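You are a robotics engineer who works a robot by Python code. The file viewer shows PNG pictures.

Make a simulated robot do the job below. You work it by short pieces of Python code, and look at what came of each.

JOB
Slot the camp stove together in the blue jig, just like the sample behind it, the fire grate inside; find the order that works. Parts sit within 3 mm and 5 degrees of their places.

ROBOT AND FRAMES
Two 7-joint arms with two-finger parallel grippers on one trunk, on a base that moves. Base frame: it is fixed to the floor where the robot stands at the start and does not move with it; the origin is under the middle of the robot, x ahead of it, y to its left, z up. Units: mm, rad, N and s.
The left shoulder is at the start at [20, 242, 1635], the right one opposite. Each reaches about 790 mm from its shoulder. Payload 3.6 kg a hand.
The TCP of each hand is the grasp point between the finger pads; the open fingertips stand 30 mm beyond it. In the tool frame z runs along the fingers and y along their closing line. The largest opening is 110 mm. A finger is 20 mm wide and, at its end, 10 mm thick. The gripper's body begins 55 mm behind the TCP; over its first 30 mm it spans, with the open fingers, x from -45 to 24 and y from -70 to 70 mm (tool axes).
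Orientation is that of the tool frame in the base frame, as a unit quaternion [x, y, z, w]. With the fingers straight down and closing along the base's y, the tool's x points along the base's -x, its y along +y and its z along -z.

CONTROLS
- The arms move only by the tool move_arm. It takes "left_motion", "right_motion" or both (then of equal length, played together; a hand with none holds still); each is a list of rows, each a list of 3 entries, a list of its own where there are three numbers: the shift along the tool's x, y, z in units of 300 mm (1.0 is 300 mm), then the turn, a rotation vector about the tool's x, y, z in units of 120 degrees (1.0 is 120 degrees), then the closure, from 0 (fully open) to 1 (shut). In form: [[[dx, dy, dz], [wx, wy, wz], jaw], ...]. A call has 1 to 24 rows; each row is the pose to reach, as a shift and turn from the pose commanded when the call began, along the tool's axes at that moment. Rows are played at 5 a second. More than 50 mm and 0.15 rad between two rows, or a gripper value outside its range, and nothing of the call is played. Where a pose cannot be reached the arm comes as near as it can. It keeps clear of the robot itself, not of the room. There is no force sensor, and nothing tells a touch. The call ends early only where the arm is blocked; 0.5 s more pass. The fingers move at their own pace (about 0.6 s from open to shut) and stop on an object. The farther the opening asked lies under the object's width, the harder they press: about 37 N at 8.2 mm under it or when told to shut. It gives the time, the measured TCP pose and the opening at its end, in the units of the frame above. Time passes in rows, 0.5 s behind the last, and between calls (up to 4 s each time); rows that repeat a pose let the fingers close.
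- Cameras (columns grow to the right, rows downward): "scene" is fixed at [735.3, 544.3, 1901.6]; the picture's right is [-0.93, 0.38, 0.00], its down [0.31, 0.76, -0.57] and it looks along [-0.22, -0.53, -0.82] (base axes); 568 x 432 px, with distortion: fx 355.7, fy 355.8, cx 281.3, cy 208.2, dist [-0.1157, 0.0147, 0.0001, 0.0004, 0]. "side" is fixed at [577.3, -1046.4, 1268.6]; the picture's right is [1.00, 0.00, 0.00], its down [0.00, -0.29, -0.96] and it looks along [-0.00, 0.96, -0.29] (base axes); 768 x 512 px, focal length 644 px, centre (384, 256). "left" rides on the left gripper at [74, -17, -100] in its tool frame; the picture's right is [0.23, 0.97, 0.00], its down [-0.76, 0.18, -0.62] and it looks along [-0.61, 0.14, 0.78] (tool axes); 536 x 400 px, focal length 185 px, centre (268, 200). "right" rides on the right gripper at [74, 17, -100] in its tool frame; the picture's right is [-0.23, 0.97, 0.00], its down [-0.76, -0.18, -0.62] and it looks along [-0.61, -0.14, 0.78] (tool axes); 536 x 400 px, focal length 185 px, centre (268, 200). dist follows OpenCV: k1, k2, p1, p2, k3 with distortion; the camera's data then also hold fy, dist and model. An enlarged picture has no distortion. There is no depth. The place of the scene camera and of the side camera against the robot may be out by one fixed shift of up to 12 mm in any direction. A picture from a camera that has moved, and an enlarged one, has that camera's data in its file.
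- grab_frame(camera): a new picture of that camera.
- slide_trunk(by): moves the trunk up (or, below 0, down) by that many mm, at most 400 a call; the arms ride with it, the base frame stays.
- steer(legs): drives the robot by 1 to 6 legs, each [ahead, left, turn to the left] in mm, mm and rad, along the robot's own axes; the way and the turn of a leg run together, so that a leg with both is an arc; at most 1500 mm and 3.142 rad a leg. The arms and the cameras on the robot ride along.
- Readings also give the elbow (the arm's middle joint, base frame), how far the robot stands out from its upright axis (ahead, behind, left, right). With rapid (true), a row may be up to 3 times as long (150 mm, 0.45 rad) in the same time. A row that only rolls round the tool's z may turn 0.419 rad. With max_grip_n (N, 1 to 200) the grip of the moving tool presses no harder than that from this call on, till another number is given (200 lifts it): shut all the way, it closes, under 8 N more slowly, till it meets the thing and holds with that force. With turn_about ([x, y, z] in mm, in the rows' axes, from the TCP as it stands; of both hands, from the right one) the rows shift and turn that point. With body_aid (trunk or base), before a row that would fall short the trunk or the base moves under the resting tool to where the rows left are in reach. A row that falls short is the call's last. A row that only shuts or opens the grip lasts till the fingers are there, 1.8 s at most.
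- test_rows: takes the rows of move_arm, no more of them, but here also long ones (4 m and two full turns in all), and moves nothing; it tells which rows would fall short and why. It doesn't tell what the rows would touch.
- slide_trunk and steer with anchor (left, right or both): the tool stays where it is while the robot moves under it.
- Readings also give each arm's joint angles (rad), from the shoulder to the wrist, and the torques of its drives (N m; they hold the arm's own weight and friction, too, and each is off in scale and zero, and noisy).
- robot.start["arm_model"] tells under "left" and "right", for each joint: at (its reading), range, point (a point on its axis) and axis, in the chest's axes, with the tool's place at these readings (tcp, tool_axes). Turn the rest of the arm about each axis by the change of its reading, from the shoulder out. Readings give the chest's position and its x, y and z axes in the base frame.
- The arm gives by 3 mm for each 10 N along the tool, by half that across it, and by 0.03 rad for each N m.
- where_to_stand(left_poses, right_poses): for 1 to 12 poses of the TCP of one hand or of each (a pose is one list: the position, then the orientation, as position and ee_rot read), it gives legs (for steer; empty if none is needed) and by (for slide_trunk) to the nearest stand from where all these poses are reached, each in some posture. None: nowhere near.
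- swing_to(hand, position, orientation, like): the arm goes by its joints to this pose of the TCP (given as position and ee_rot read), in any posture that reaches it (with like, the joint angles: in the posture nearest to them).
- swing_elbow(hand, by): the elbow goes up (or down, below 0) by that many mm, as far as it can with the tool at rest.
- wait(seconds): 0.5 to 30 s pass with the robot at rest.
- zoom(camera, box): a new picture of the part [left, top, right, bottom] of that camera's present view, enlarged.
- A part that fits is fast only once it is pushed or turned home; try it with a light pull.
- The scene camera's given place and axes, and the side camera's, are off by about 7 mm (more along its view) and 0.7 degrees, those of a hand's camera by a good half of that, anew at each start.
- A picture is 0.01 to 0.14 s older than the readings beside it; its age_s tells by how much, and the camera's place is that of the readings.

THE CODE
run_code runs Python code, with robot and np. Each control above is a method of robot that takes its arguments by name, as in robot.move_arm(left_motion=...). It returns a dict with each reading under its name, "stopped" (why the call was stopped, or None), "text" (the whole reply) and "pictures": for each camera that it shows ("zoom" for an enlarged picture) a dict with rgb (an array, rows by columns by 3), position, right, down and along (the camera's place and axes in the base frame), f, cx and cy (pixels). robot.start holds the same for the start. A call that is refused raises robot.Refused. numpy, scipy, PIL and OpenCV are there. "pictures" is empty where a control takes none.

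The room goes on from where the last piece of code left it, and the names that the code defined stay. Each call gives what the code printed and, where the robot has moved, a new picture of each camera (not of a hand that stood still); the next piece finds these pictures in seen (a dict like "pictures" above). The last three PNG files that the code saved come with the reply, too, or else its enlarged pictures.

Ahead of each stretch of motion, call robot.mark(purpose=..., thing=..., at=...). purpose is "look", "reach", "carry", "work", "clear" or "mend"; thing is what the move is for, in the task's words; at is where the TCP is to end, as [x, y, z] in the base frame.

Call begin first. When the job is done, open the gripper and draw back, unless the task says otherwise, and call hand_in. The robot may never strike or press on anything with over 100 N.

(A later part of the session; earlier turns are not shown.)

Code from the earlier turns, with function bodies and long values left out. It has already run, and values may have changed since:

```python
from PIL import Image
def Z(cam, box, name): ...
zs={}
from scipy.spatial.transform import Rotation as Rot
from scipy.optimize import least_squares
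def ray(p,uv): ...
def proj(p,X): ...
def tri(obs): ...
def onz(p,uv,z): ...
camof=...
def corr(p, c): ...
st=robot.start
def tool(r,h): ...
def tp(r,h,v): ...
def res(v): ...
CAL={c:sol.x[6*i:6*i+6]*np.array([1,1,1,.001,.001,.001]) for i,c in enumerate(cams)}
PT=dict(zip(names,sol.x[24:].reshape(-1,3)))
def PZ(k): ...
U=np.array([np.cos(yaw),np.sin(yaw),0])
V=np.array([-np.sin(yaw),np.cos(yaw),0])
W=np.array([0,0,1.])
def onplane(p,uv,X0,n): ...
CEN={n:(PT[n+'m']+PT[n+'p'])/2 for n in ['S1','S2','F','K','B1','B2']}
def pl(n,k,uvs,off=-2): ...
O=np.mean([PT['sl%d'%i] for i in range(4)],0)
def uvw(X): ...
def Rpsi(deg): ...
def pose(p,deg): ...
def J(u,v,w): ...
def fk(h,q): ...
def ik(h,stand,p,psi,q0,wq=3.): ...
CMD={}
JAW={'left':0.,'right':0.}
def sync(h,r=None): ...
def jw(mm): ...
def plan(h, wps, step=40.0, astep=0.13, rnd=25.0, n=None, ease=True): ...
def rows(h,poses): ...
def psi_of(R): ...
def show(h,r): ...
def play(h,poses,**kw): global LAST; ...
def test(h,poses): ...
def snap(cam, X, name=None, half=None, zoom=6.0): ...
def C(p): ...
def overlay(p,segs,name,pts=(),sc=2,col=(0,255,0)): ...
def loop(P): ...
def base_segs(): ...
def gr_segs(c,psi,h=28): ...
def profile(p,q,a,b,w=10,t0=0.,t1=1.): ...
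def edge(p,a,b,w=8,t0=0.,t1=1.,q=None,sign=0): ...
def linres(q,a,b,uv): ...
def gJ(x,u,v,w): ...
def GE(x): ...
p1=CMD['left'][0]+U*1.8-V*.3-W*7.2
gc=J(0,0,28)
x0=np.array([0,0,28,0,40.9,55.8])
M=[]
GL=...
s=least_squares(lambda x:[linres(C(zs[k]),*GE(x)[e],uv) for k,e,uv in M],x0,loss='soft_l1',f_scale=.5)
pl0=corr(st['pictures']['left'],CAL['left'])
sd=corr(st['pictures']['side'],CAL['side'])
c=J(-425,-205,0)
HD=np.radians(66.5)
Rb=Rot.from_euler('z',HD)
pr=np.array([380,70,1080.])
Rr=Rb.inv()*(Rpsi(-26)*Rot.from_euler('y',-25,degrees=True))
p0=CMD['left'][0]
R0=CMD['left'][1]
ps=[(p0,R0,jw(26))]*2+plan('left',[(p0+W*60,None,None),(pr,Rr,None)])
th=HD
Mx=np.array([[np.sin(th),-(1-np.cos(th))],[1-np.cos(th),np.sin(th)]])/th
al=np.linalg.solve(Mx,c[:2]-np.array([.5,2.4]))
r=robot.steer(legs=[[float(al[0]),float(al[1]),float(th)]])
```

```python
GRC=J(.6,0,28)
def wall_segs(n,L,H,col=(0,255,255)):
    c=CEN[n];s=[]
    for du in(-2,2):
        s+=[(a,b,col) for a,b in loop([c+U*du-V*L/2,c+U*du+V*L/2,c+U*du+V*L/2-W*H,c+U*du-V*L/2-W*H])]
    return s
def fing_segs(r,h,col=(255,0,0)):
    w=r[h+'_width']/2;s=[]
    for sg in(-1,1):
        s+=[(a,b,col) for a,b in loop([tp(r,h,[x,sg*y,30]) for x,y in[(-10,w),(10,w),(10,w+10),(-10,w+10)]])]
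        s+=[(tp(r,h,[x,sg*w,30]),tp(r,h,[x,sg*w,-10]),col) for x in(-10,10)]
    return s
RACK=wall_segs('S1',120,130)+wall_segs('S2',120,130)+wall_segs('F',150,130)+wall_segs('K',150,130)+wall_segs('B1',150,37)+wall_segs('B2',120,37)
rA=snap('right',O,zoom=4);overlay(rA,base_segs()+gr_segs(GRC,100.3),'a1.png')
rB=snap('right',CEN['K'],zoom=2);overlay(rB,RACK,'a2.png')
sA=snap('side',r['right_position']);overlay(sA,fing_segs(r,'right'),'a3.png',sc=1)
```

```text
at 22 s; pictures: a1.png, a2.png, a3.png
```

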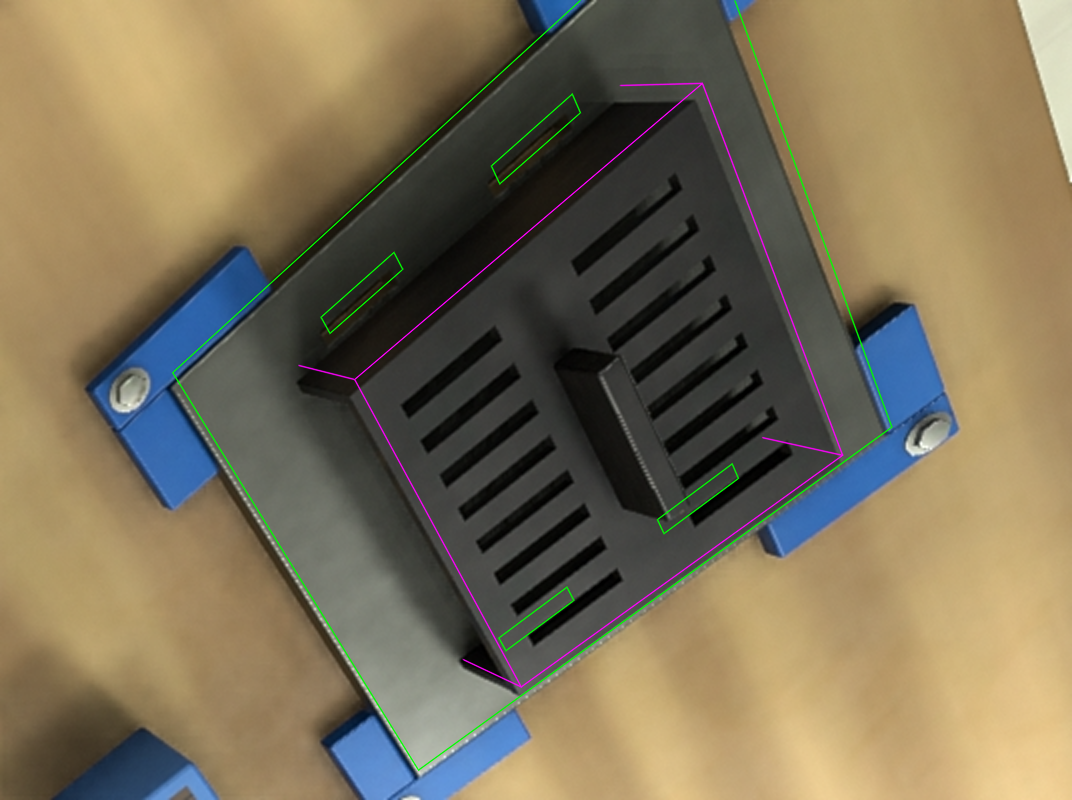

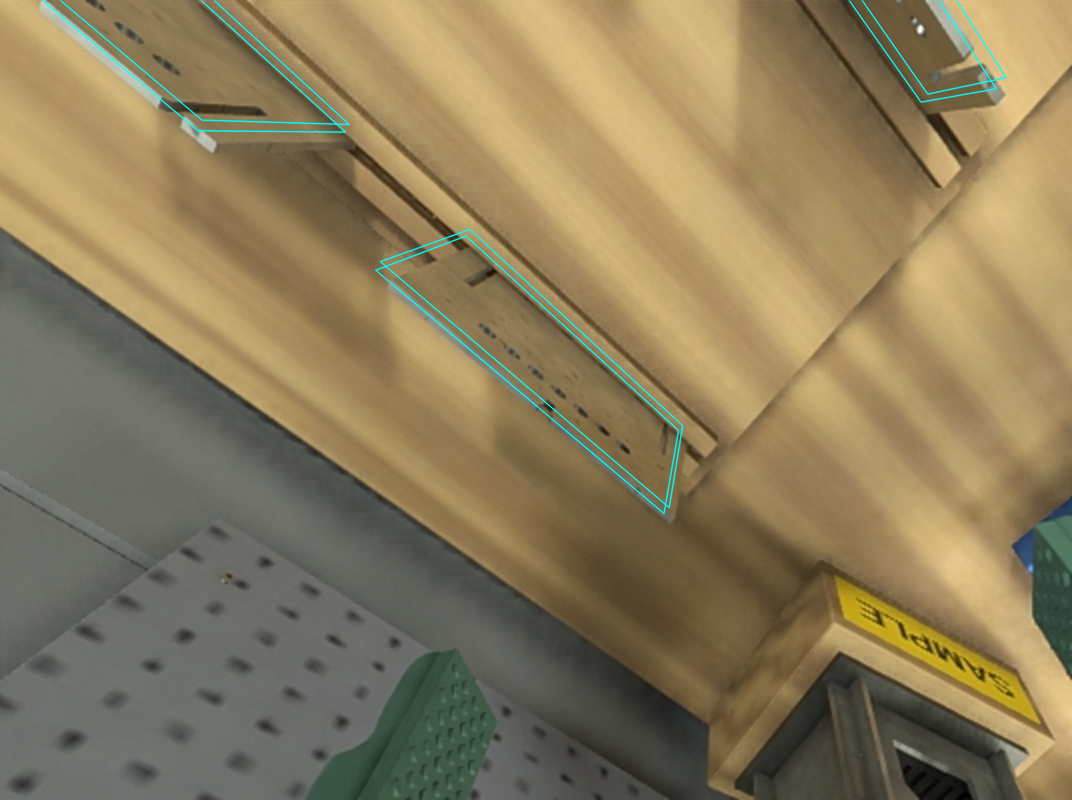

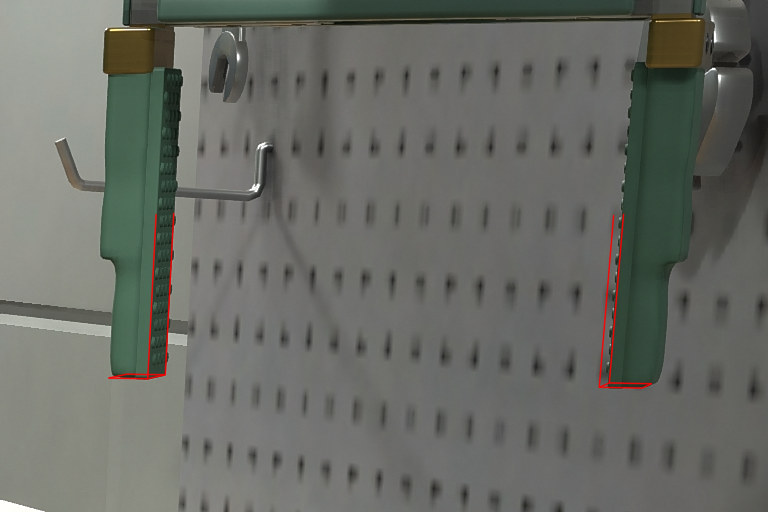

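```python
HOBS=[]  # (picture, uv, X) for the right camera
for uv,X in [((173,385),J(65,-80,0)),((419,776),J(65,80,0)),((888,432),J(-65,80,0)),((693,101),gJ([.6,0,28,-.38],-40.9,-55.8,0)),((351,394),gJ([.6,0,28,-.38],40.9,-55.8,0)),((520,695),gJ([.6,0,28,-.38],40.9,55.8,0)),((838,463),gJ([.6,0,28,-.38],-40.9,55.8,0))]: HOBS.append((rA,np.array(uv)/2,X))
for uv,X in [((672,517),PT['Kp']),((388,280),PT['Km']),((214,148),PT['S2p']),((1001,97),PT['S1p'])]: HOBS.append((rB,np.array(uv)/2,X))
ps=plan('right',[(CEN['S1']+W*130,100.7,jw(34)),(CEN['S1']+W*48,None,None)],rnd=40)
print(len(ps));t=test('right',ps)
if 'every row' in t['text']:
    lp=[(CMD['left'][0],CMD['left'][1],0.)]*len(ps)
    r=play('right',ps,left_motion=rows('left',lp));JAW['left']=0.
rC=snap('right',CEN['S1'],zoom=1.5);overlay(rC,RACK+fing_segs(r,'right'),'a1.png')
sB=snap('side',CEN['S1']+W*20);overlay(sB,RACK+fing_segs(r,'right'),'a2.png')
cB=snap('scene',CEN['S1']+W*20);overlay(cB,RACK+fing_segs(r,'right'),'a3.png')
```

```text
9
every row is in reach
right t 25.4 uvw [ 110.92 -290.54  186.6 ] meas-cmd [ 0.83 -0.49  1.32] rot err mrad [-1.28 -1.54 -0.2 ] w 34.0 stopped None
   q [0.831, 1.906, -1.312, 2.187, 1.806, -1.204, 0.079] tau [1.97, 12.42, 7.61, -0.12, 0.07, -0.31, -0.16] chest [164.5, -130.4, 1326.6]
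at 25 s; pictures: scene, right, left, side, a1.png, a2.png, a3.png
```

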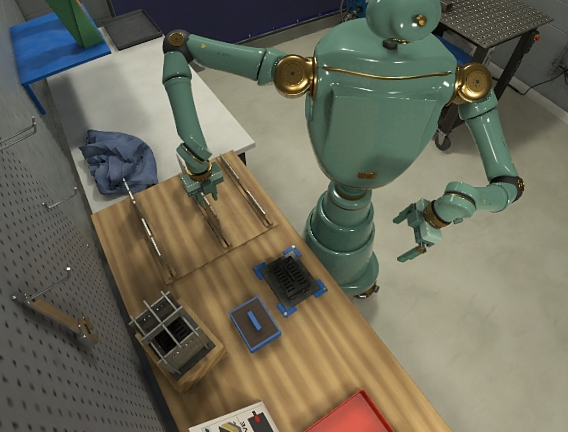

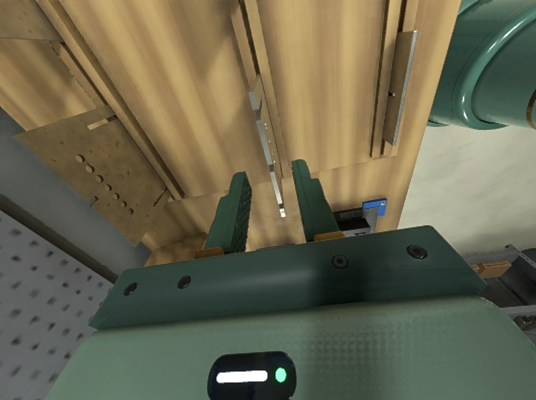

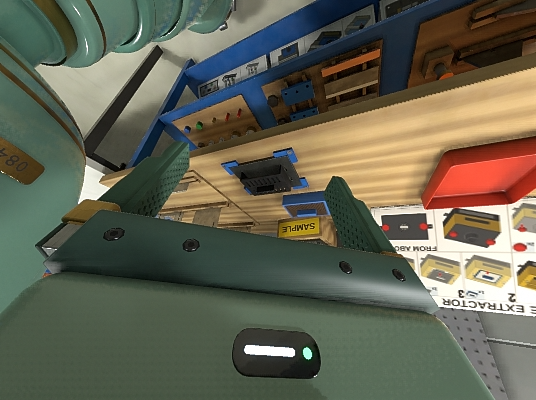

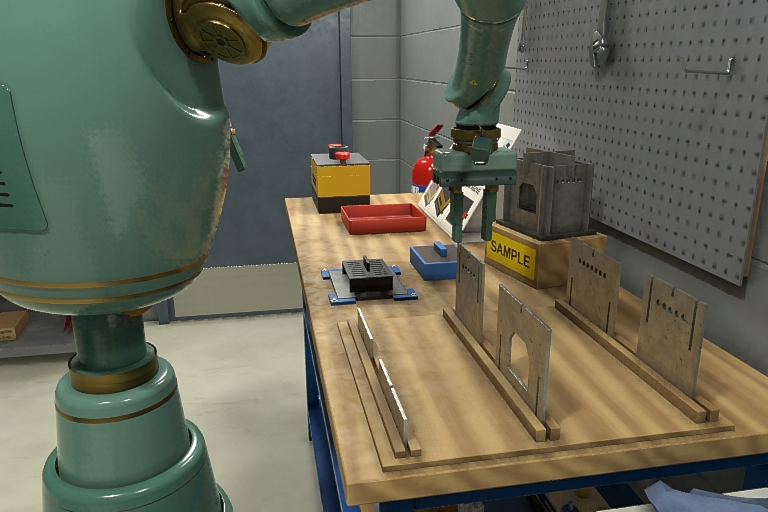

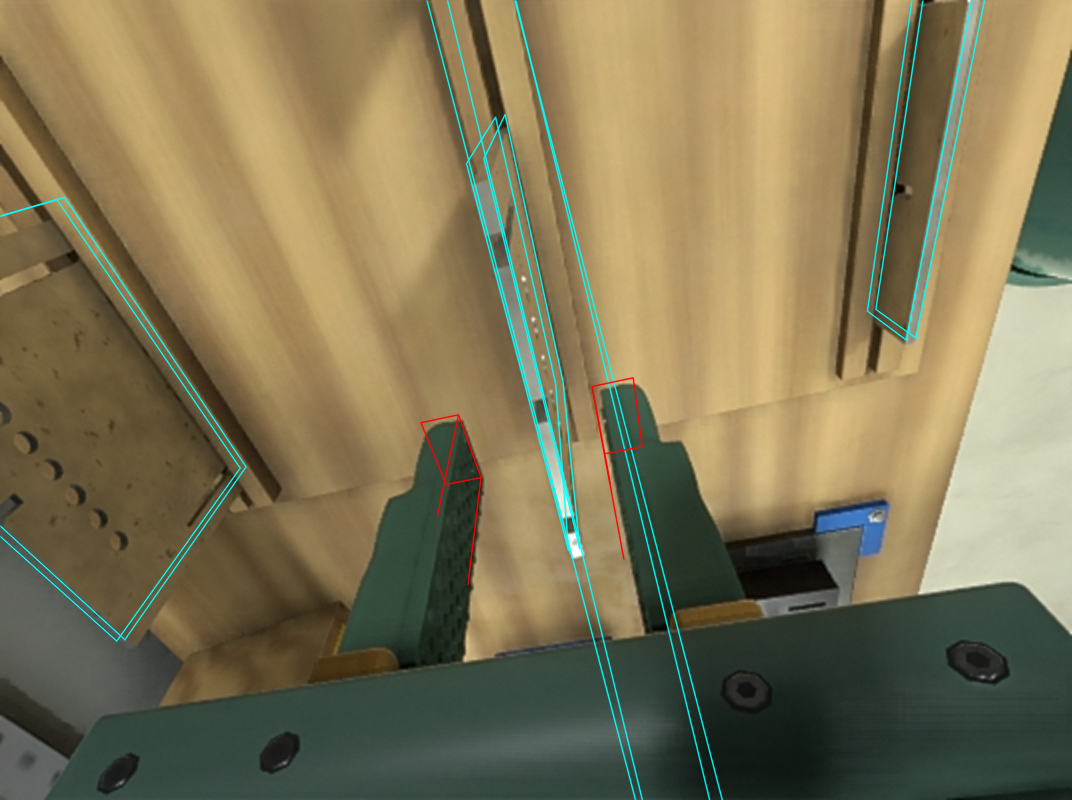

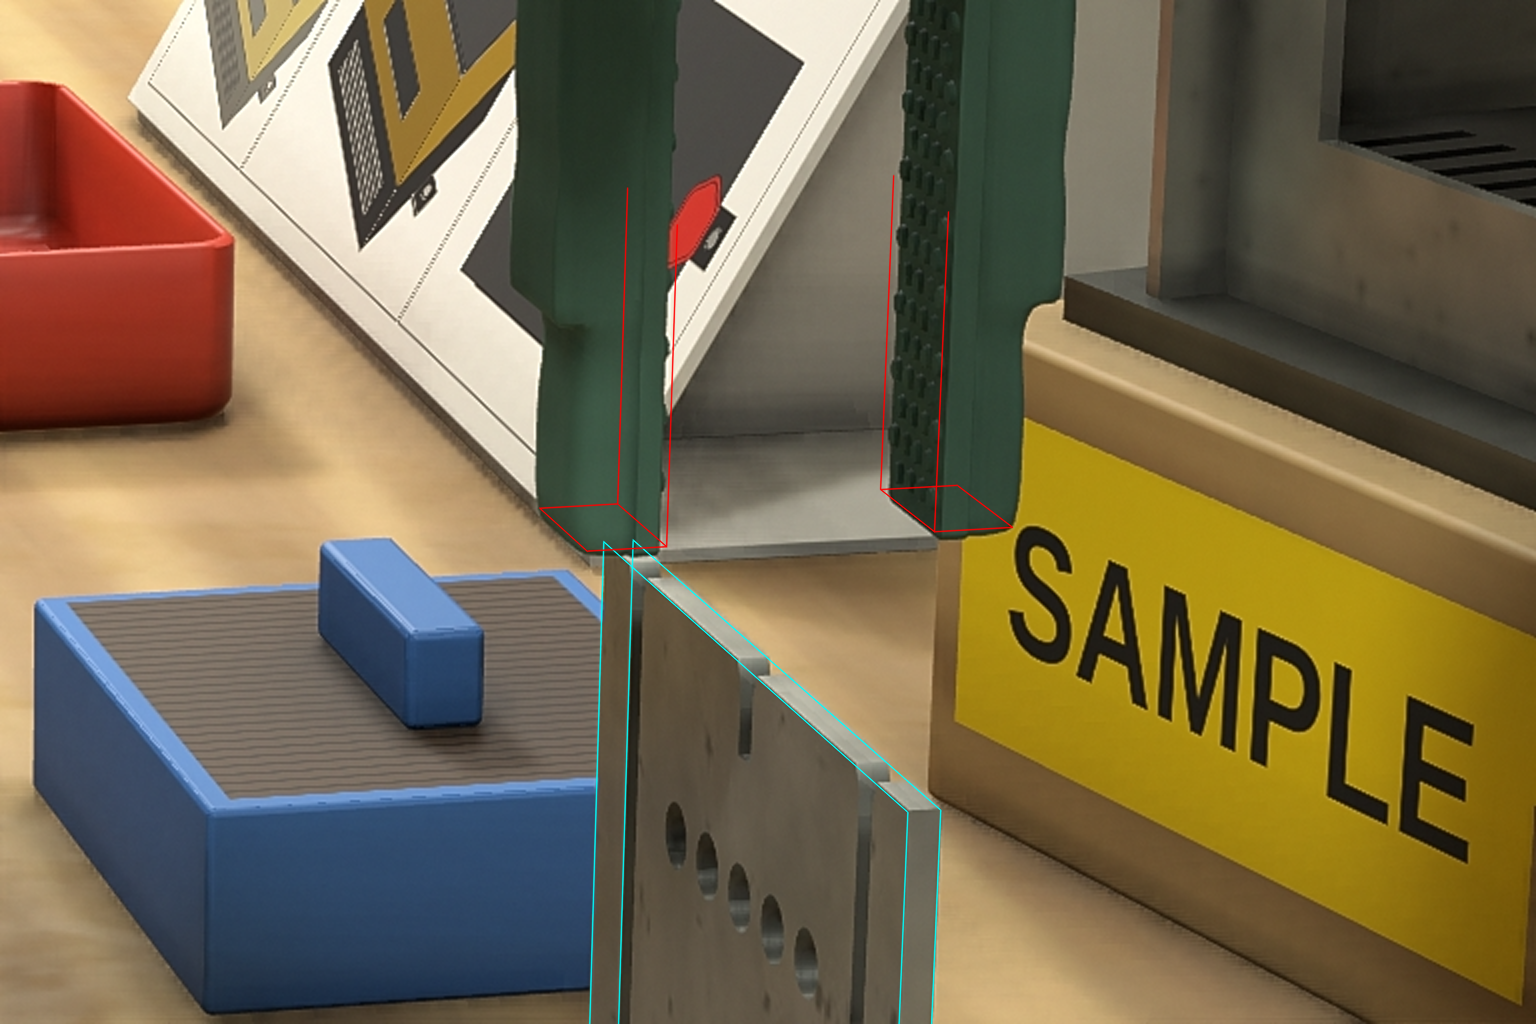

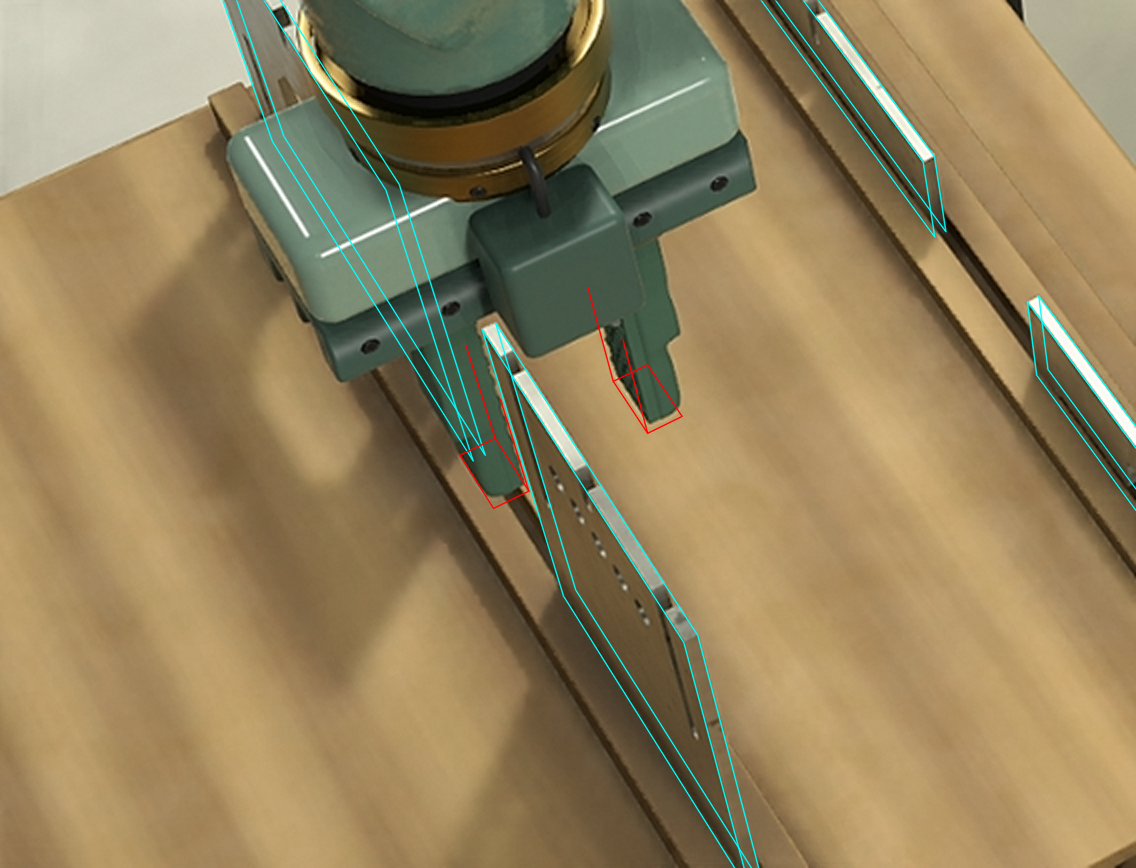

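```python
R_hover=r
def mosaic(ps,name,sc=1):
    ims=[p['rgb'] for p in ps]
    h=max(i.shape[0] for i in ims);w=max(i.shape[1] for i in ims)
    nc=2;nr=(len(ims)+1)//2
    M=np.zeros((nr*h,nc*w,3),np.uint8)
    for k,i in enumerate(ims): M[(k//2)*h:(k//2)*h+i.shape[0],(k%2)*w:(k%2)*w+i.shape[1]]=i
    Image.fromarray(M).save(name)
hA=[snap('right',X) for X in (PT['S1m']+V*10,PT['S1p']-V*20,PT['B2p'],PT['B2m'])]
mosaic(hA,'a1.png')
hB=[snap('right',X) for X in (tp(r,'right',[0,-17,30]),tp(r,'right',[0,17,30]),PT['Kp'],PT['Km'])]
mosaic(hB,'a2.png')
print(hA[0]['position'],tp(r,'right',[74,17,-100]))
```

```text
[ 696.1 -206.5 1143.9] [ 697.   -207.1  1144.01]
at 25 s; pictures: a1.png, a2.png
```

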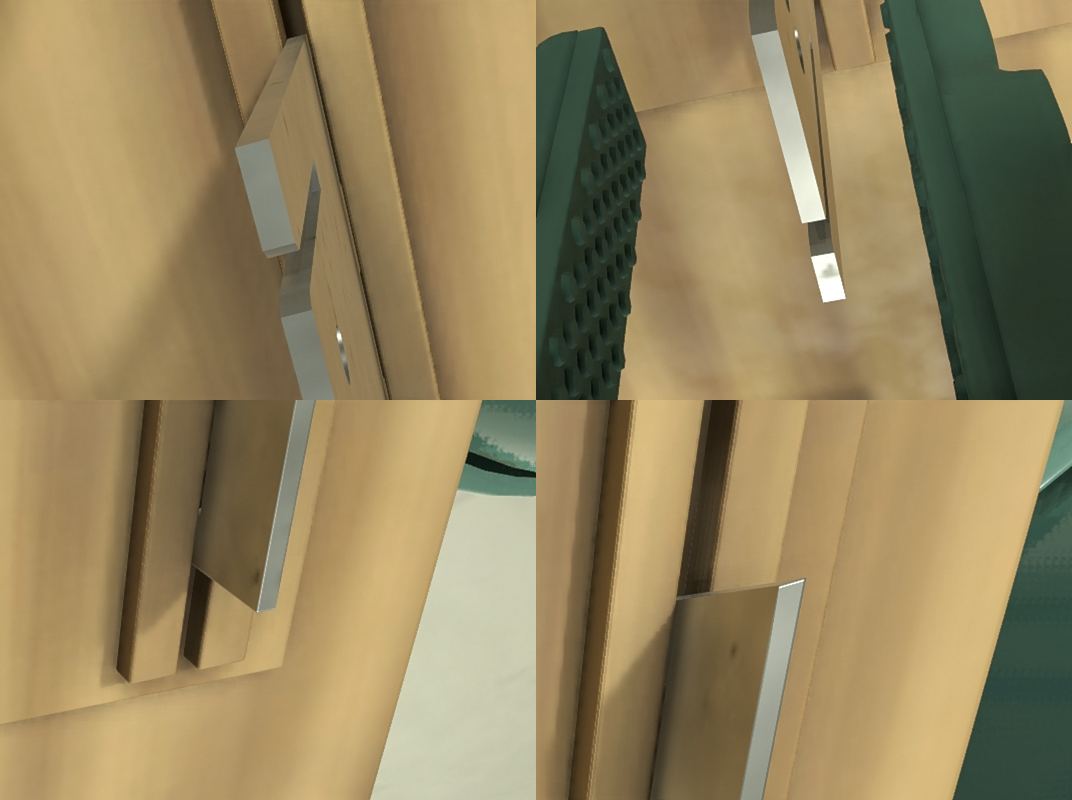

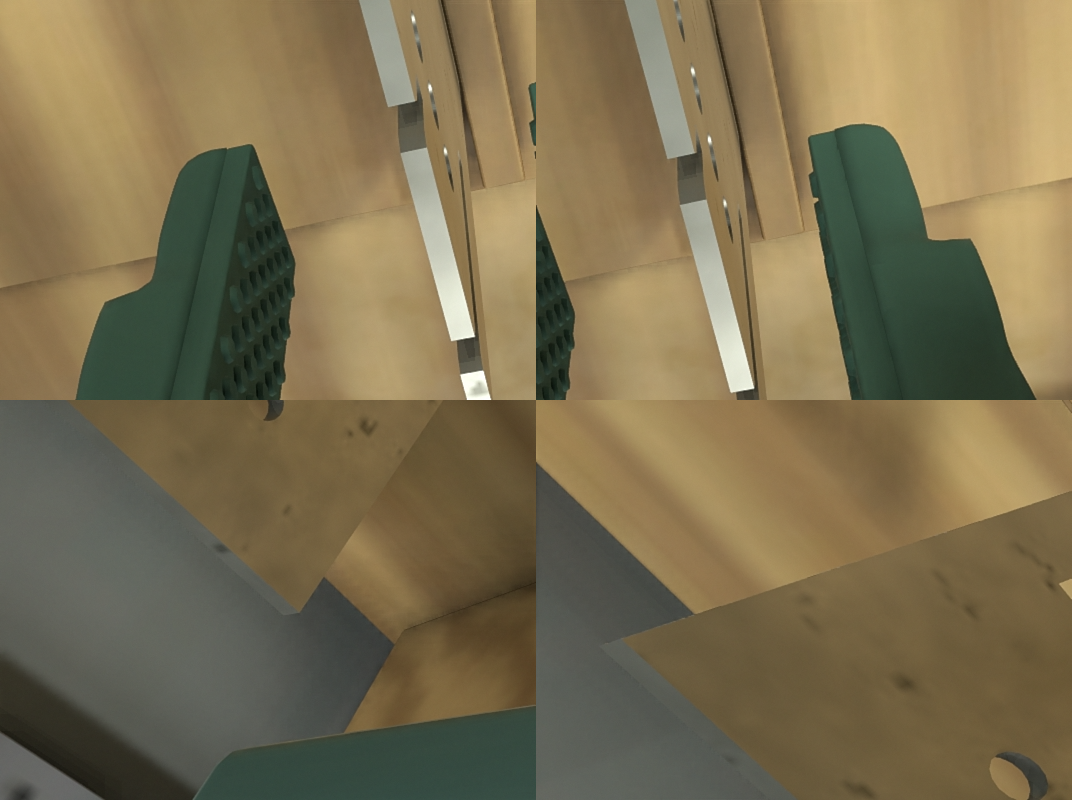

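```python
HO2=[(hA[0],(251.5,145),PT['S1m']),(hA[1],(298,300),PT['S1p']),(hA[1],(229,33.5),CEN['S1']+V*4.2),(hA[1],(278.5,221),CEN['S1']+V*40.9),(hA[1],(286.5,254.5),CEN['S1']+V*49.3),
(hA[2],(267,210),PT['B2p']),(hA[3],(255.5,183.5),PT['B2m']),(hB[2],(291.5,213.5),PT['Kp']),(hB[3],(75.5,243),PT['Km'])]
HO0=[(zs['r1'],(451,277),PT['S1p']),(zs['r1'],(402,100),PT['B2p']),(zs['r1'],(271,146),PT['B2m'])]
# nominal mount in the tool frame
p_=st['pictures']['right'];Rt=tool(st,'right')[1]
MR=[]
for p_,r_ in [(st['pictures']['right'],st),(hA[0],R_hover)]:
    Rm=np.stack([p_['right'],p_['down'],p_['along']],1);MR.append(tool(r_,'right')[1].T@Rm);print(MR[-1].round(4).tolist(),tool(r_,'right')[1].T@(p_['position']-tool(r_,'right')[0]))
al_=np.array([-74,-17,0.]);al_/=np.linalg.norm(al_)
ang=np.arctan2(.6223,.7828);ALG=al_*np.sin(ang)+np.array([0,0,1])*np.cos(ang);DWN=al_*np.cos(ang)-np.array([0,0,1])*np.sin(ang);RGT=np.cross(DWN,ALG)
MNOM=np.stack([RGT,DWN,ALG],1);print(MNOM.round(4).tolist())
def toolcam(p,c=None):
    q=dict(p);q['position']=np.array([74,17,-100.]);q['right'],q['down'],q['along']=MNOM.T;q.pop('cam',None)
    return corr(q,CAL['right'] if c is None else c)
FO=[(hB[0],(253,144),[9.6,-17.7,29.8]),(hB[0],(296,262),[-9.6,-17.7,29.8]),(hB[1],(272,137),[9.6,17.7,29.8]),(zs['fr_r'],(107,138),[9.6,-55.7,29.8]),(zs['fr_r'],(128,177),[-9.6,-55.7,29.8]),(zs['fr_r'],(416,71),[9.6,55.7,29.8])]
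def shifted(q,d):
    q=dict(q);Rd=Rot.from_rotvec(d[3:]*1e-3).as_matrix();q['position']=q['position']+d[:3]
    for k in('right','down','along'): q[k]=Rd@q[k]
    return q
def res(v):
    c=v[:6]*[1,1,1,1e-3,1e-3,1e-3];off=v[6:9];r_=[]
    for gi,(g,sg) in enumerate([(HO0,2),(HOBS,1.5),(HO2,2)]):
        d=v[9+6*gi:15+6*gi].copy();r_+=list(d[:3]/.6)+list(d[3:]/1.5);d[:3]+=off
        for p,uv,X in g: r_+=list((proj(shifted(corr(p,c),d),X)[0]-uv)/sg)
    for p,uv,X in FO: r_+=list((proj(toolcam(p,c),X)[0]-uv)/(p['f']/150*.4))
    r_+=list(v[:3]/3)+list(v[3:6]/6)+list(off/1.5)
    return np.array(r_)
s=least_squares(res,np.zeros(27),loss='soft_l1');print(s.cost,s.x[:6],s.x[6:9],s.x[9:].reshape(3,6));print(s.fun)
print(CAL['right'])
```

```text
[[-0.2288, -0.7608, -0.6074], [0.9734, -0.1795, -0.1417], [-0.0012, -0.6238, 0.7816]] [ 72.8   16.2  -99.75]
[[-0.2269, -0.7615, -0.6072], [0.9739, -0.1769, -0.1419], [0.0007, -0.6236, 0.7818]] [ 73.24  17.78 -99.89]
[[-0.2239, -0.7629, -0.6065], [0.9746, -0.1753, -0.1393], [0.0, -0.6223, 0.7828]]
11.577292637642675 [-1.56 -2.9   3.08  2.22 -4.33  7.07] [-0.4  -2.98 -0.27] [[-0.24  0.24  0.08  0.92  0.34  2.02]
 [-0.07 -0.18  0.23 -0.35  0.25 -0.24]
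 [ 0.25 -0.3  -0.41  0.27 -1.01 -2.46]]
[-0.4   0.4   0.14  0.61  0.23  1.34  1.18 -1.25  0.83 -0.18 -0.59  0.06 -0.12 -0.29  0.38 -0.23  0.16 -0.16 -0.53  0.39 -0.01  0.19 -0.41  0.82
  0.99 -0.91  0.06  0.01 -0.32 -0.18  0.27 -0.41  0.05  0.62  0.05  0.19 -0.3  -1.01  0.04  0.39  0.42 -0.49 -0.68  0.18 -0.67 -1.64  0.29 -0.56
  0.05 -0.2  -0.08  0.35 -0.43 -0.67  0.36  0.78 -0.56  0.32 -0.23  0.1   0.05  0.33  0.02 -0.4   0.26  0.05  0.04  0.31 -0.35  0.18  0.01 -0.42
  0.67  0.01 -0.38  0.38 -0.52 -0.97  1.03  0.37 -0.72  1.18 -0.27 -1.98 -0.18]
[-0.98 -3.69  4.89 -0.   -0.    0.  ]
at 25 s; pictures: none, as the robot has not moved
```

```python
CAL['right']=s.x[:6]*[1,1,1,1e-3,1e-3,1e-3]
OFF=np.array([-.4,-2.8,-.3])
def C(p):
    q=corr(p,CAL[p['cam']])
    if p['cam']=='right': q['position']=q['position']+OFF
    return q
def tpw(r,v): return tp(r,'right',v)+OFF
p1=CMD['right'][0]+V*3.0-W*59
ps=plan('right',[(p1+W*35,None,None),(p1,None,None)],step=25)
ps+=[ps[-1][:2]+(1.0,)]
r=play('right',ps)
rC=snap('right',CEN['S1'],zoom=1.5);overlay(rC,wall_segs('S1',120,130),'a1.png')
sB=snap('side',CEN['S1']-W*40);overlay(sB,RACK,'a2.png',sc=1)
print(uvw(tpw(r,[0,0,0])),uvw(CEN['S1']))
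```

```text
right t 27.0 uvw [ 109.77 -287.47  126.4 ] meas-cmd [-0.32 -0.42  0.12] rot err mrad [-1.54  1.28 -0.2 ] w 4.0 stopped None
   q [0.77, 1.782, -1.407, 2.105, 1.628, -1.065, 0.108] tau [2.12, 12.67, 6.73, 1.5, 0.15, -0.05, -0.11] chest [164.6, -130.4, 1326.6]
[ 108.86 -290.15  126.1 ] [ 110.09 -290.05  137.28]
at 27 s; pictures: scene, right, side, a1.png, a2.png
```

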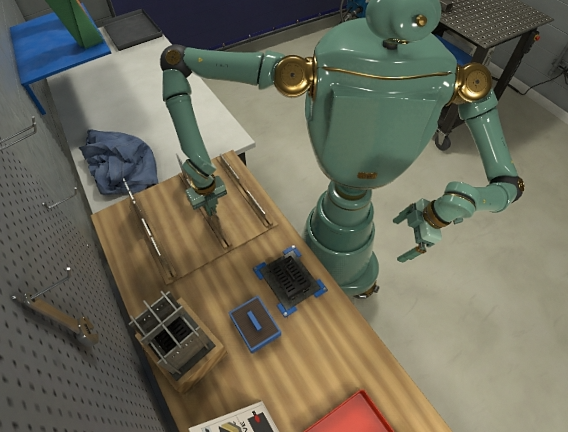

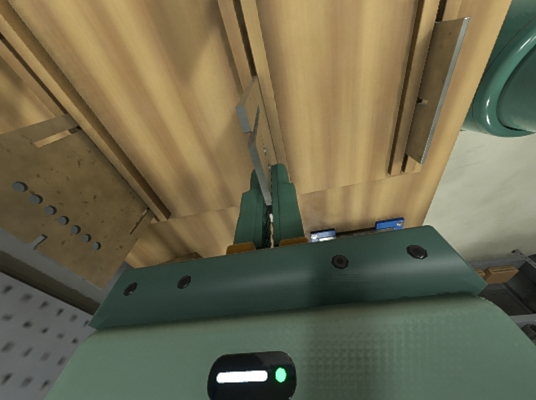

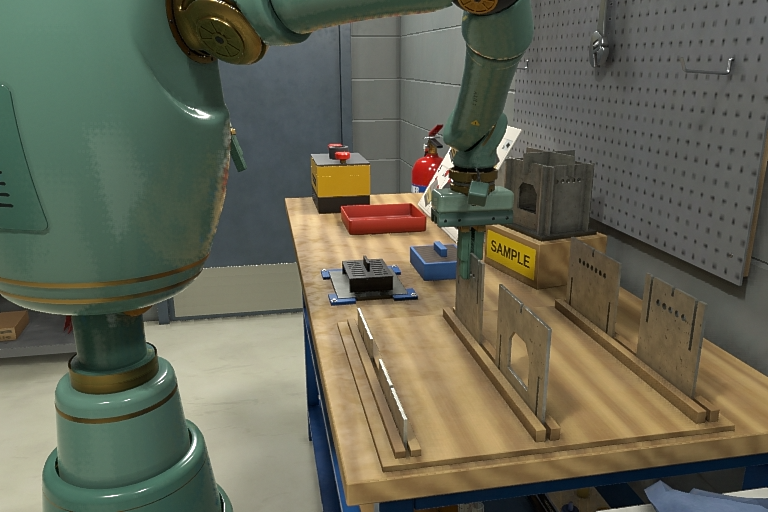

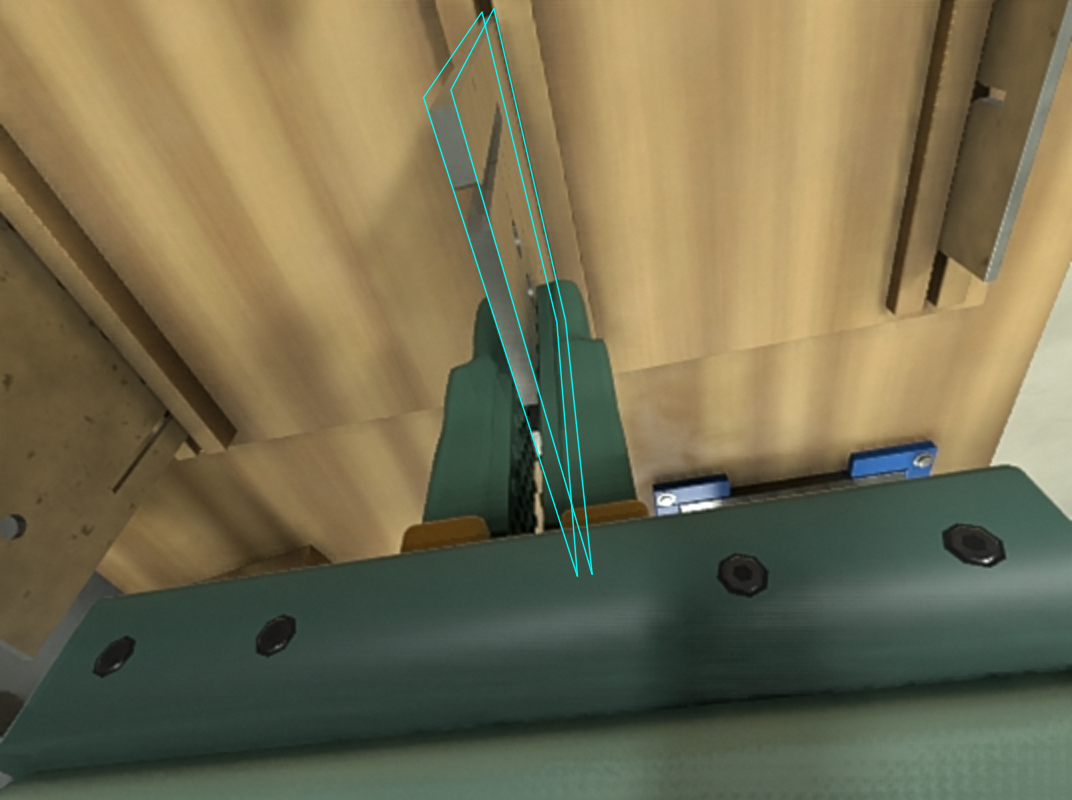

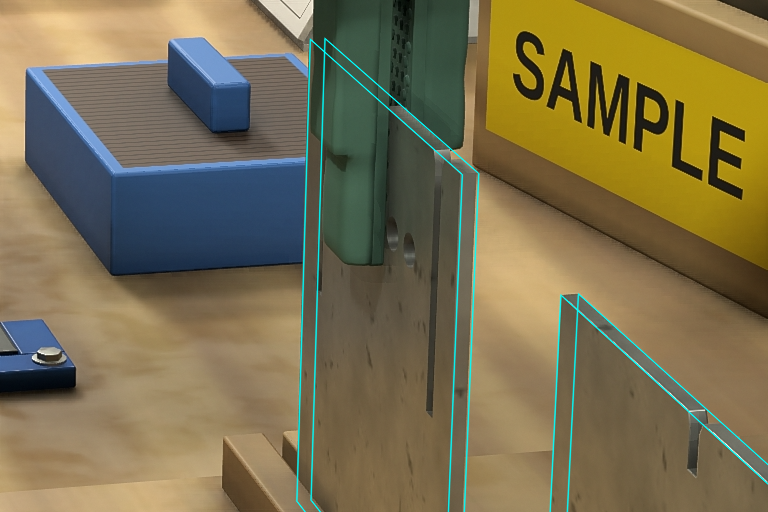

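```python
def Jr(u,v,w): return J(u,v,w)-OFF
robot.mark(purpose='carry',thing='side wall',at=[float(x) for x in Jr(0,60,119)])
p0=CMD['right'][0]
ps=plan('right',[(p0+W*75,None,None),(Jr(0,50,200),10.7,None),(Jr(0,60,162),None,None)],step=36,astep=.125,rnd=25)
print(len(ps));t=test('right',ps)
if 'every row' in t['text']: r=play('right',ps)
def WP(x,a,b,c):
    # x: u,v,w of the top edge's middle, yaw, lean about the wall's length, pitch in its plane (deg); a along, b across, c up
    R=Rot.from_euler('z',x[3],degrees=True)*Rot.from_euler('y',x[5],degrees=True)*Rot.from_euler('x',x[4],degrees=True)
    d=R.apply([a,b,c])+x[:3];return J(*d)
SOUT=[(-60,0),(-49.2,0),(-47.3,-2.5),(-47.3,-65),(-42.7,-65),(-42.7,-2.5),(-40.8,0),(-4.2,0),(-2.3,-2.5),(-2.3,-12),(2.3,-12),(2.3,-2.5),(4.2,0),(40.8,0),(42.7,-2.5),(42.7,-65),(47.3,-65),(47.3,-2.5),(49.2,0),(60,0),(60,-130),(31,-130),(31,-137.5),(13,-137.5),(13,-130),(-13,-130),(-13,-137.5),(-31,-137.5),(-31,-130),(-60,-130)]
def out_segs(x,out,bs=(-2,2),col=(0,255,255)):
    s=[]
    for b in bs: s+=[(A,B,col) for A,B in loop([WP(x,a,b,c) for a,c in out])]
    return s
xw=np.r_[uvw(tpw(r,[0,0,-11])),0,0,0];print(xw)
wS=snap('side',WP(xw,0,0,-69),zoom=5.5);overlay(wS,out_segs(xw,SOUT,(-2,)),'a1.png')
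wC=snap('scene',WP(xw,0,0,-85));overlay(wC,out_segs(xw,SOUT,(2,))+base_segs(),'a2.png')
wR=snap('right',WP(xw,-30,0,-137),zoom=3);overlay(wR,out_segs(xw,SOUT,(2,))+base_segs(),'a3.png')
```

```text
18
every row is in reach
right t 31.7 uvw [ -2.33  62.33 163.6 ] meas-cmd [-3.25 -0.35  1.3 ] rot err mrad [ 0.19 -1.99  0.54] w 3.9 stopped None
   q [1.121, 0.689, -1.251, 1.705, 1.833, -1.96, 2.564] tau [11.69, 3.36, 10.53, 3.61, -0.04, -0.16, -0.2] chest [164.7, -130.0, 1326.9]
[ -3.27  59.65 174.3    0.     0.     0.  ]
at 32 s; pictures: scene, right, side, a1.png, a2.png, a3.png
```

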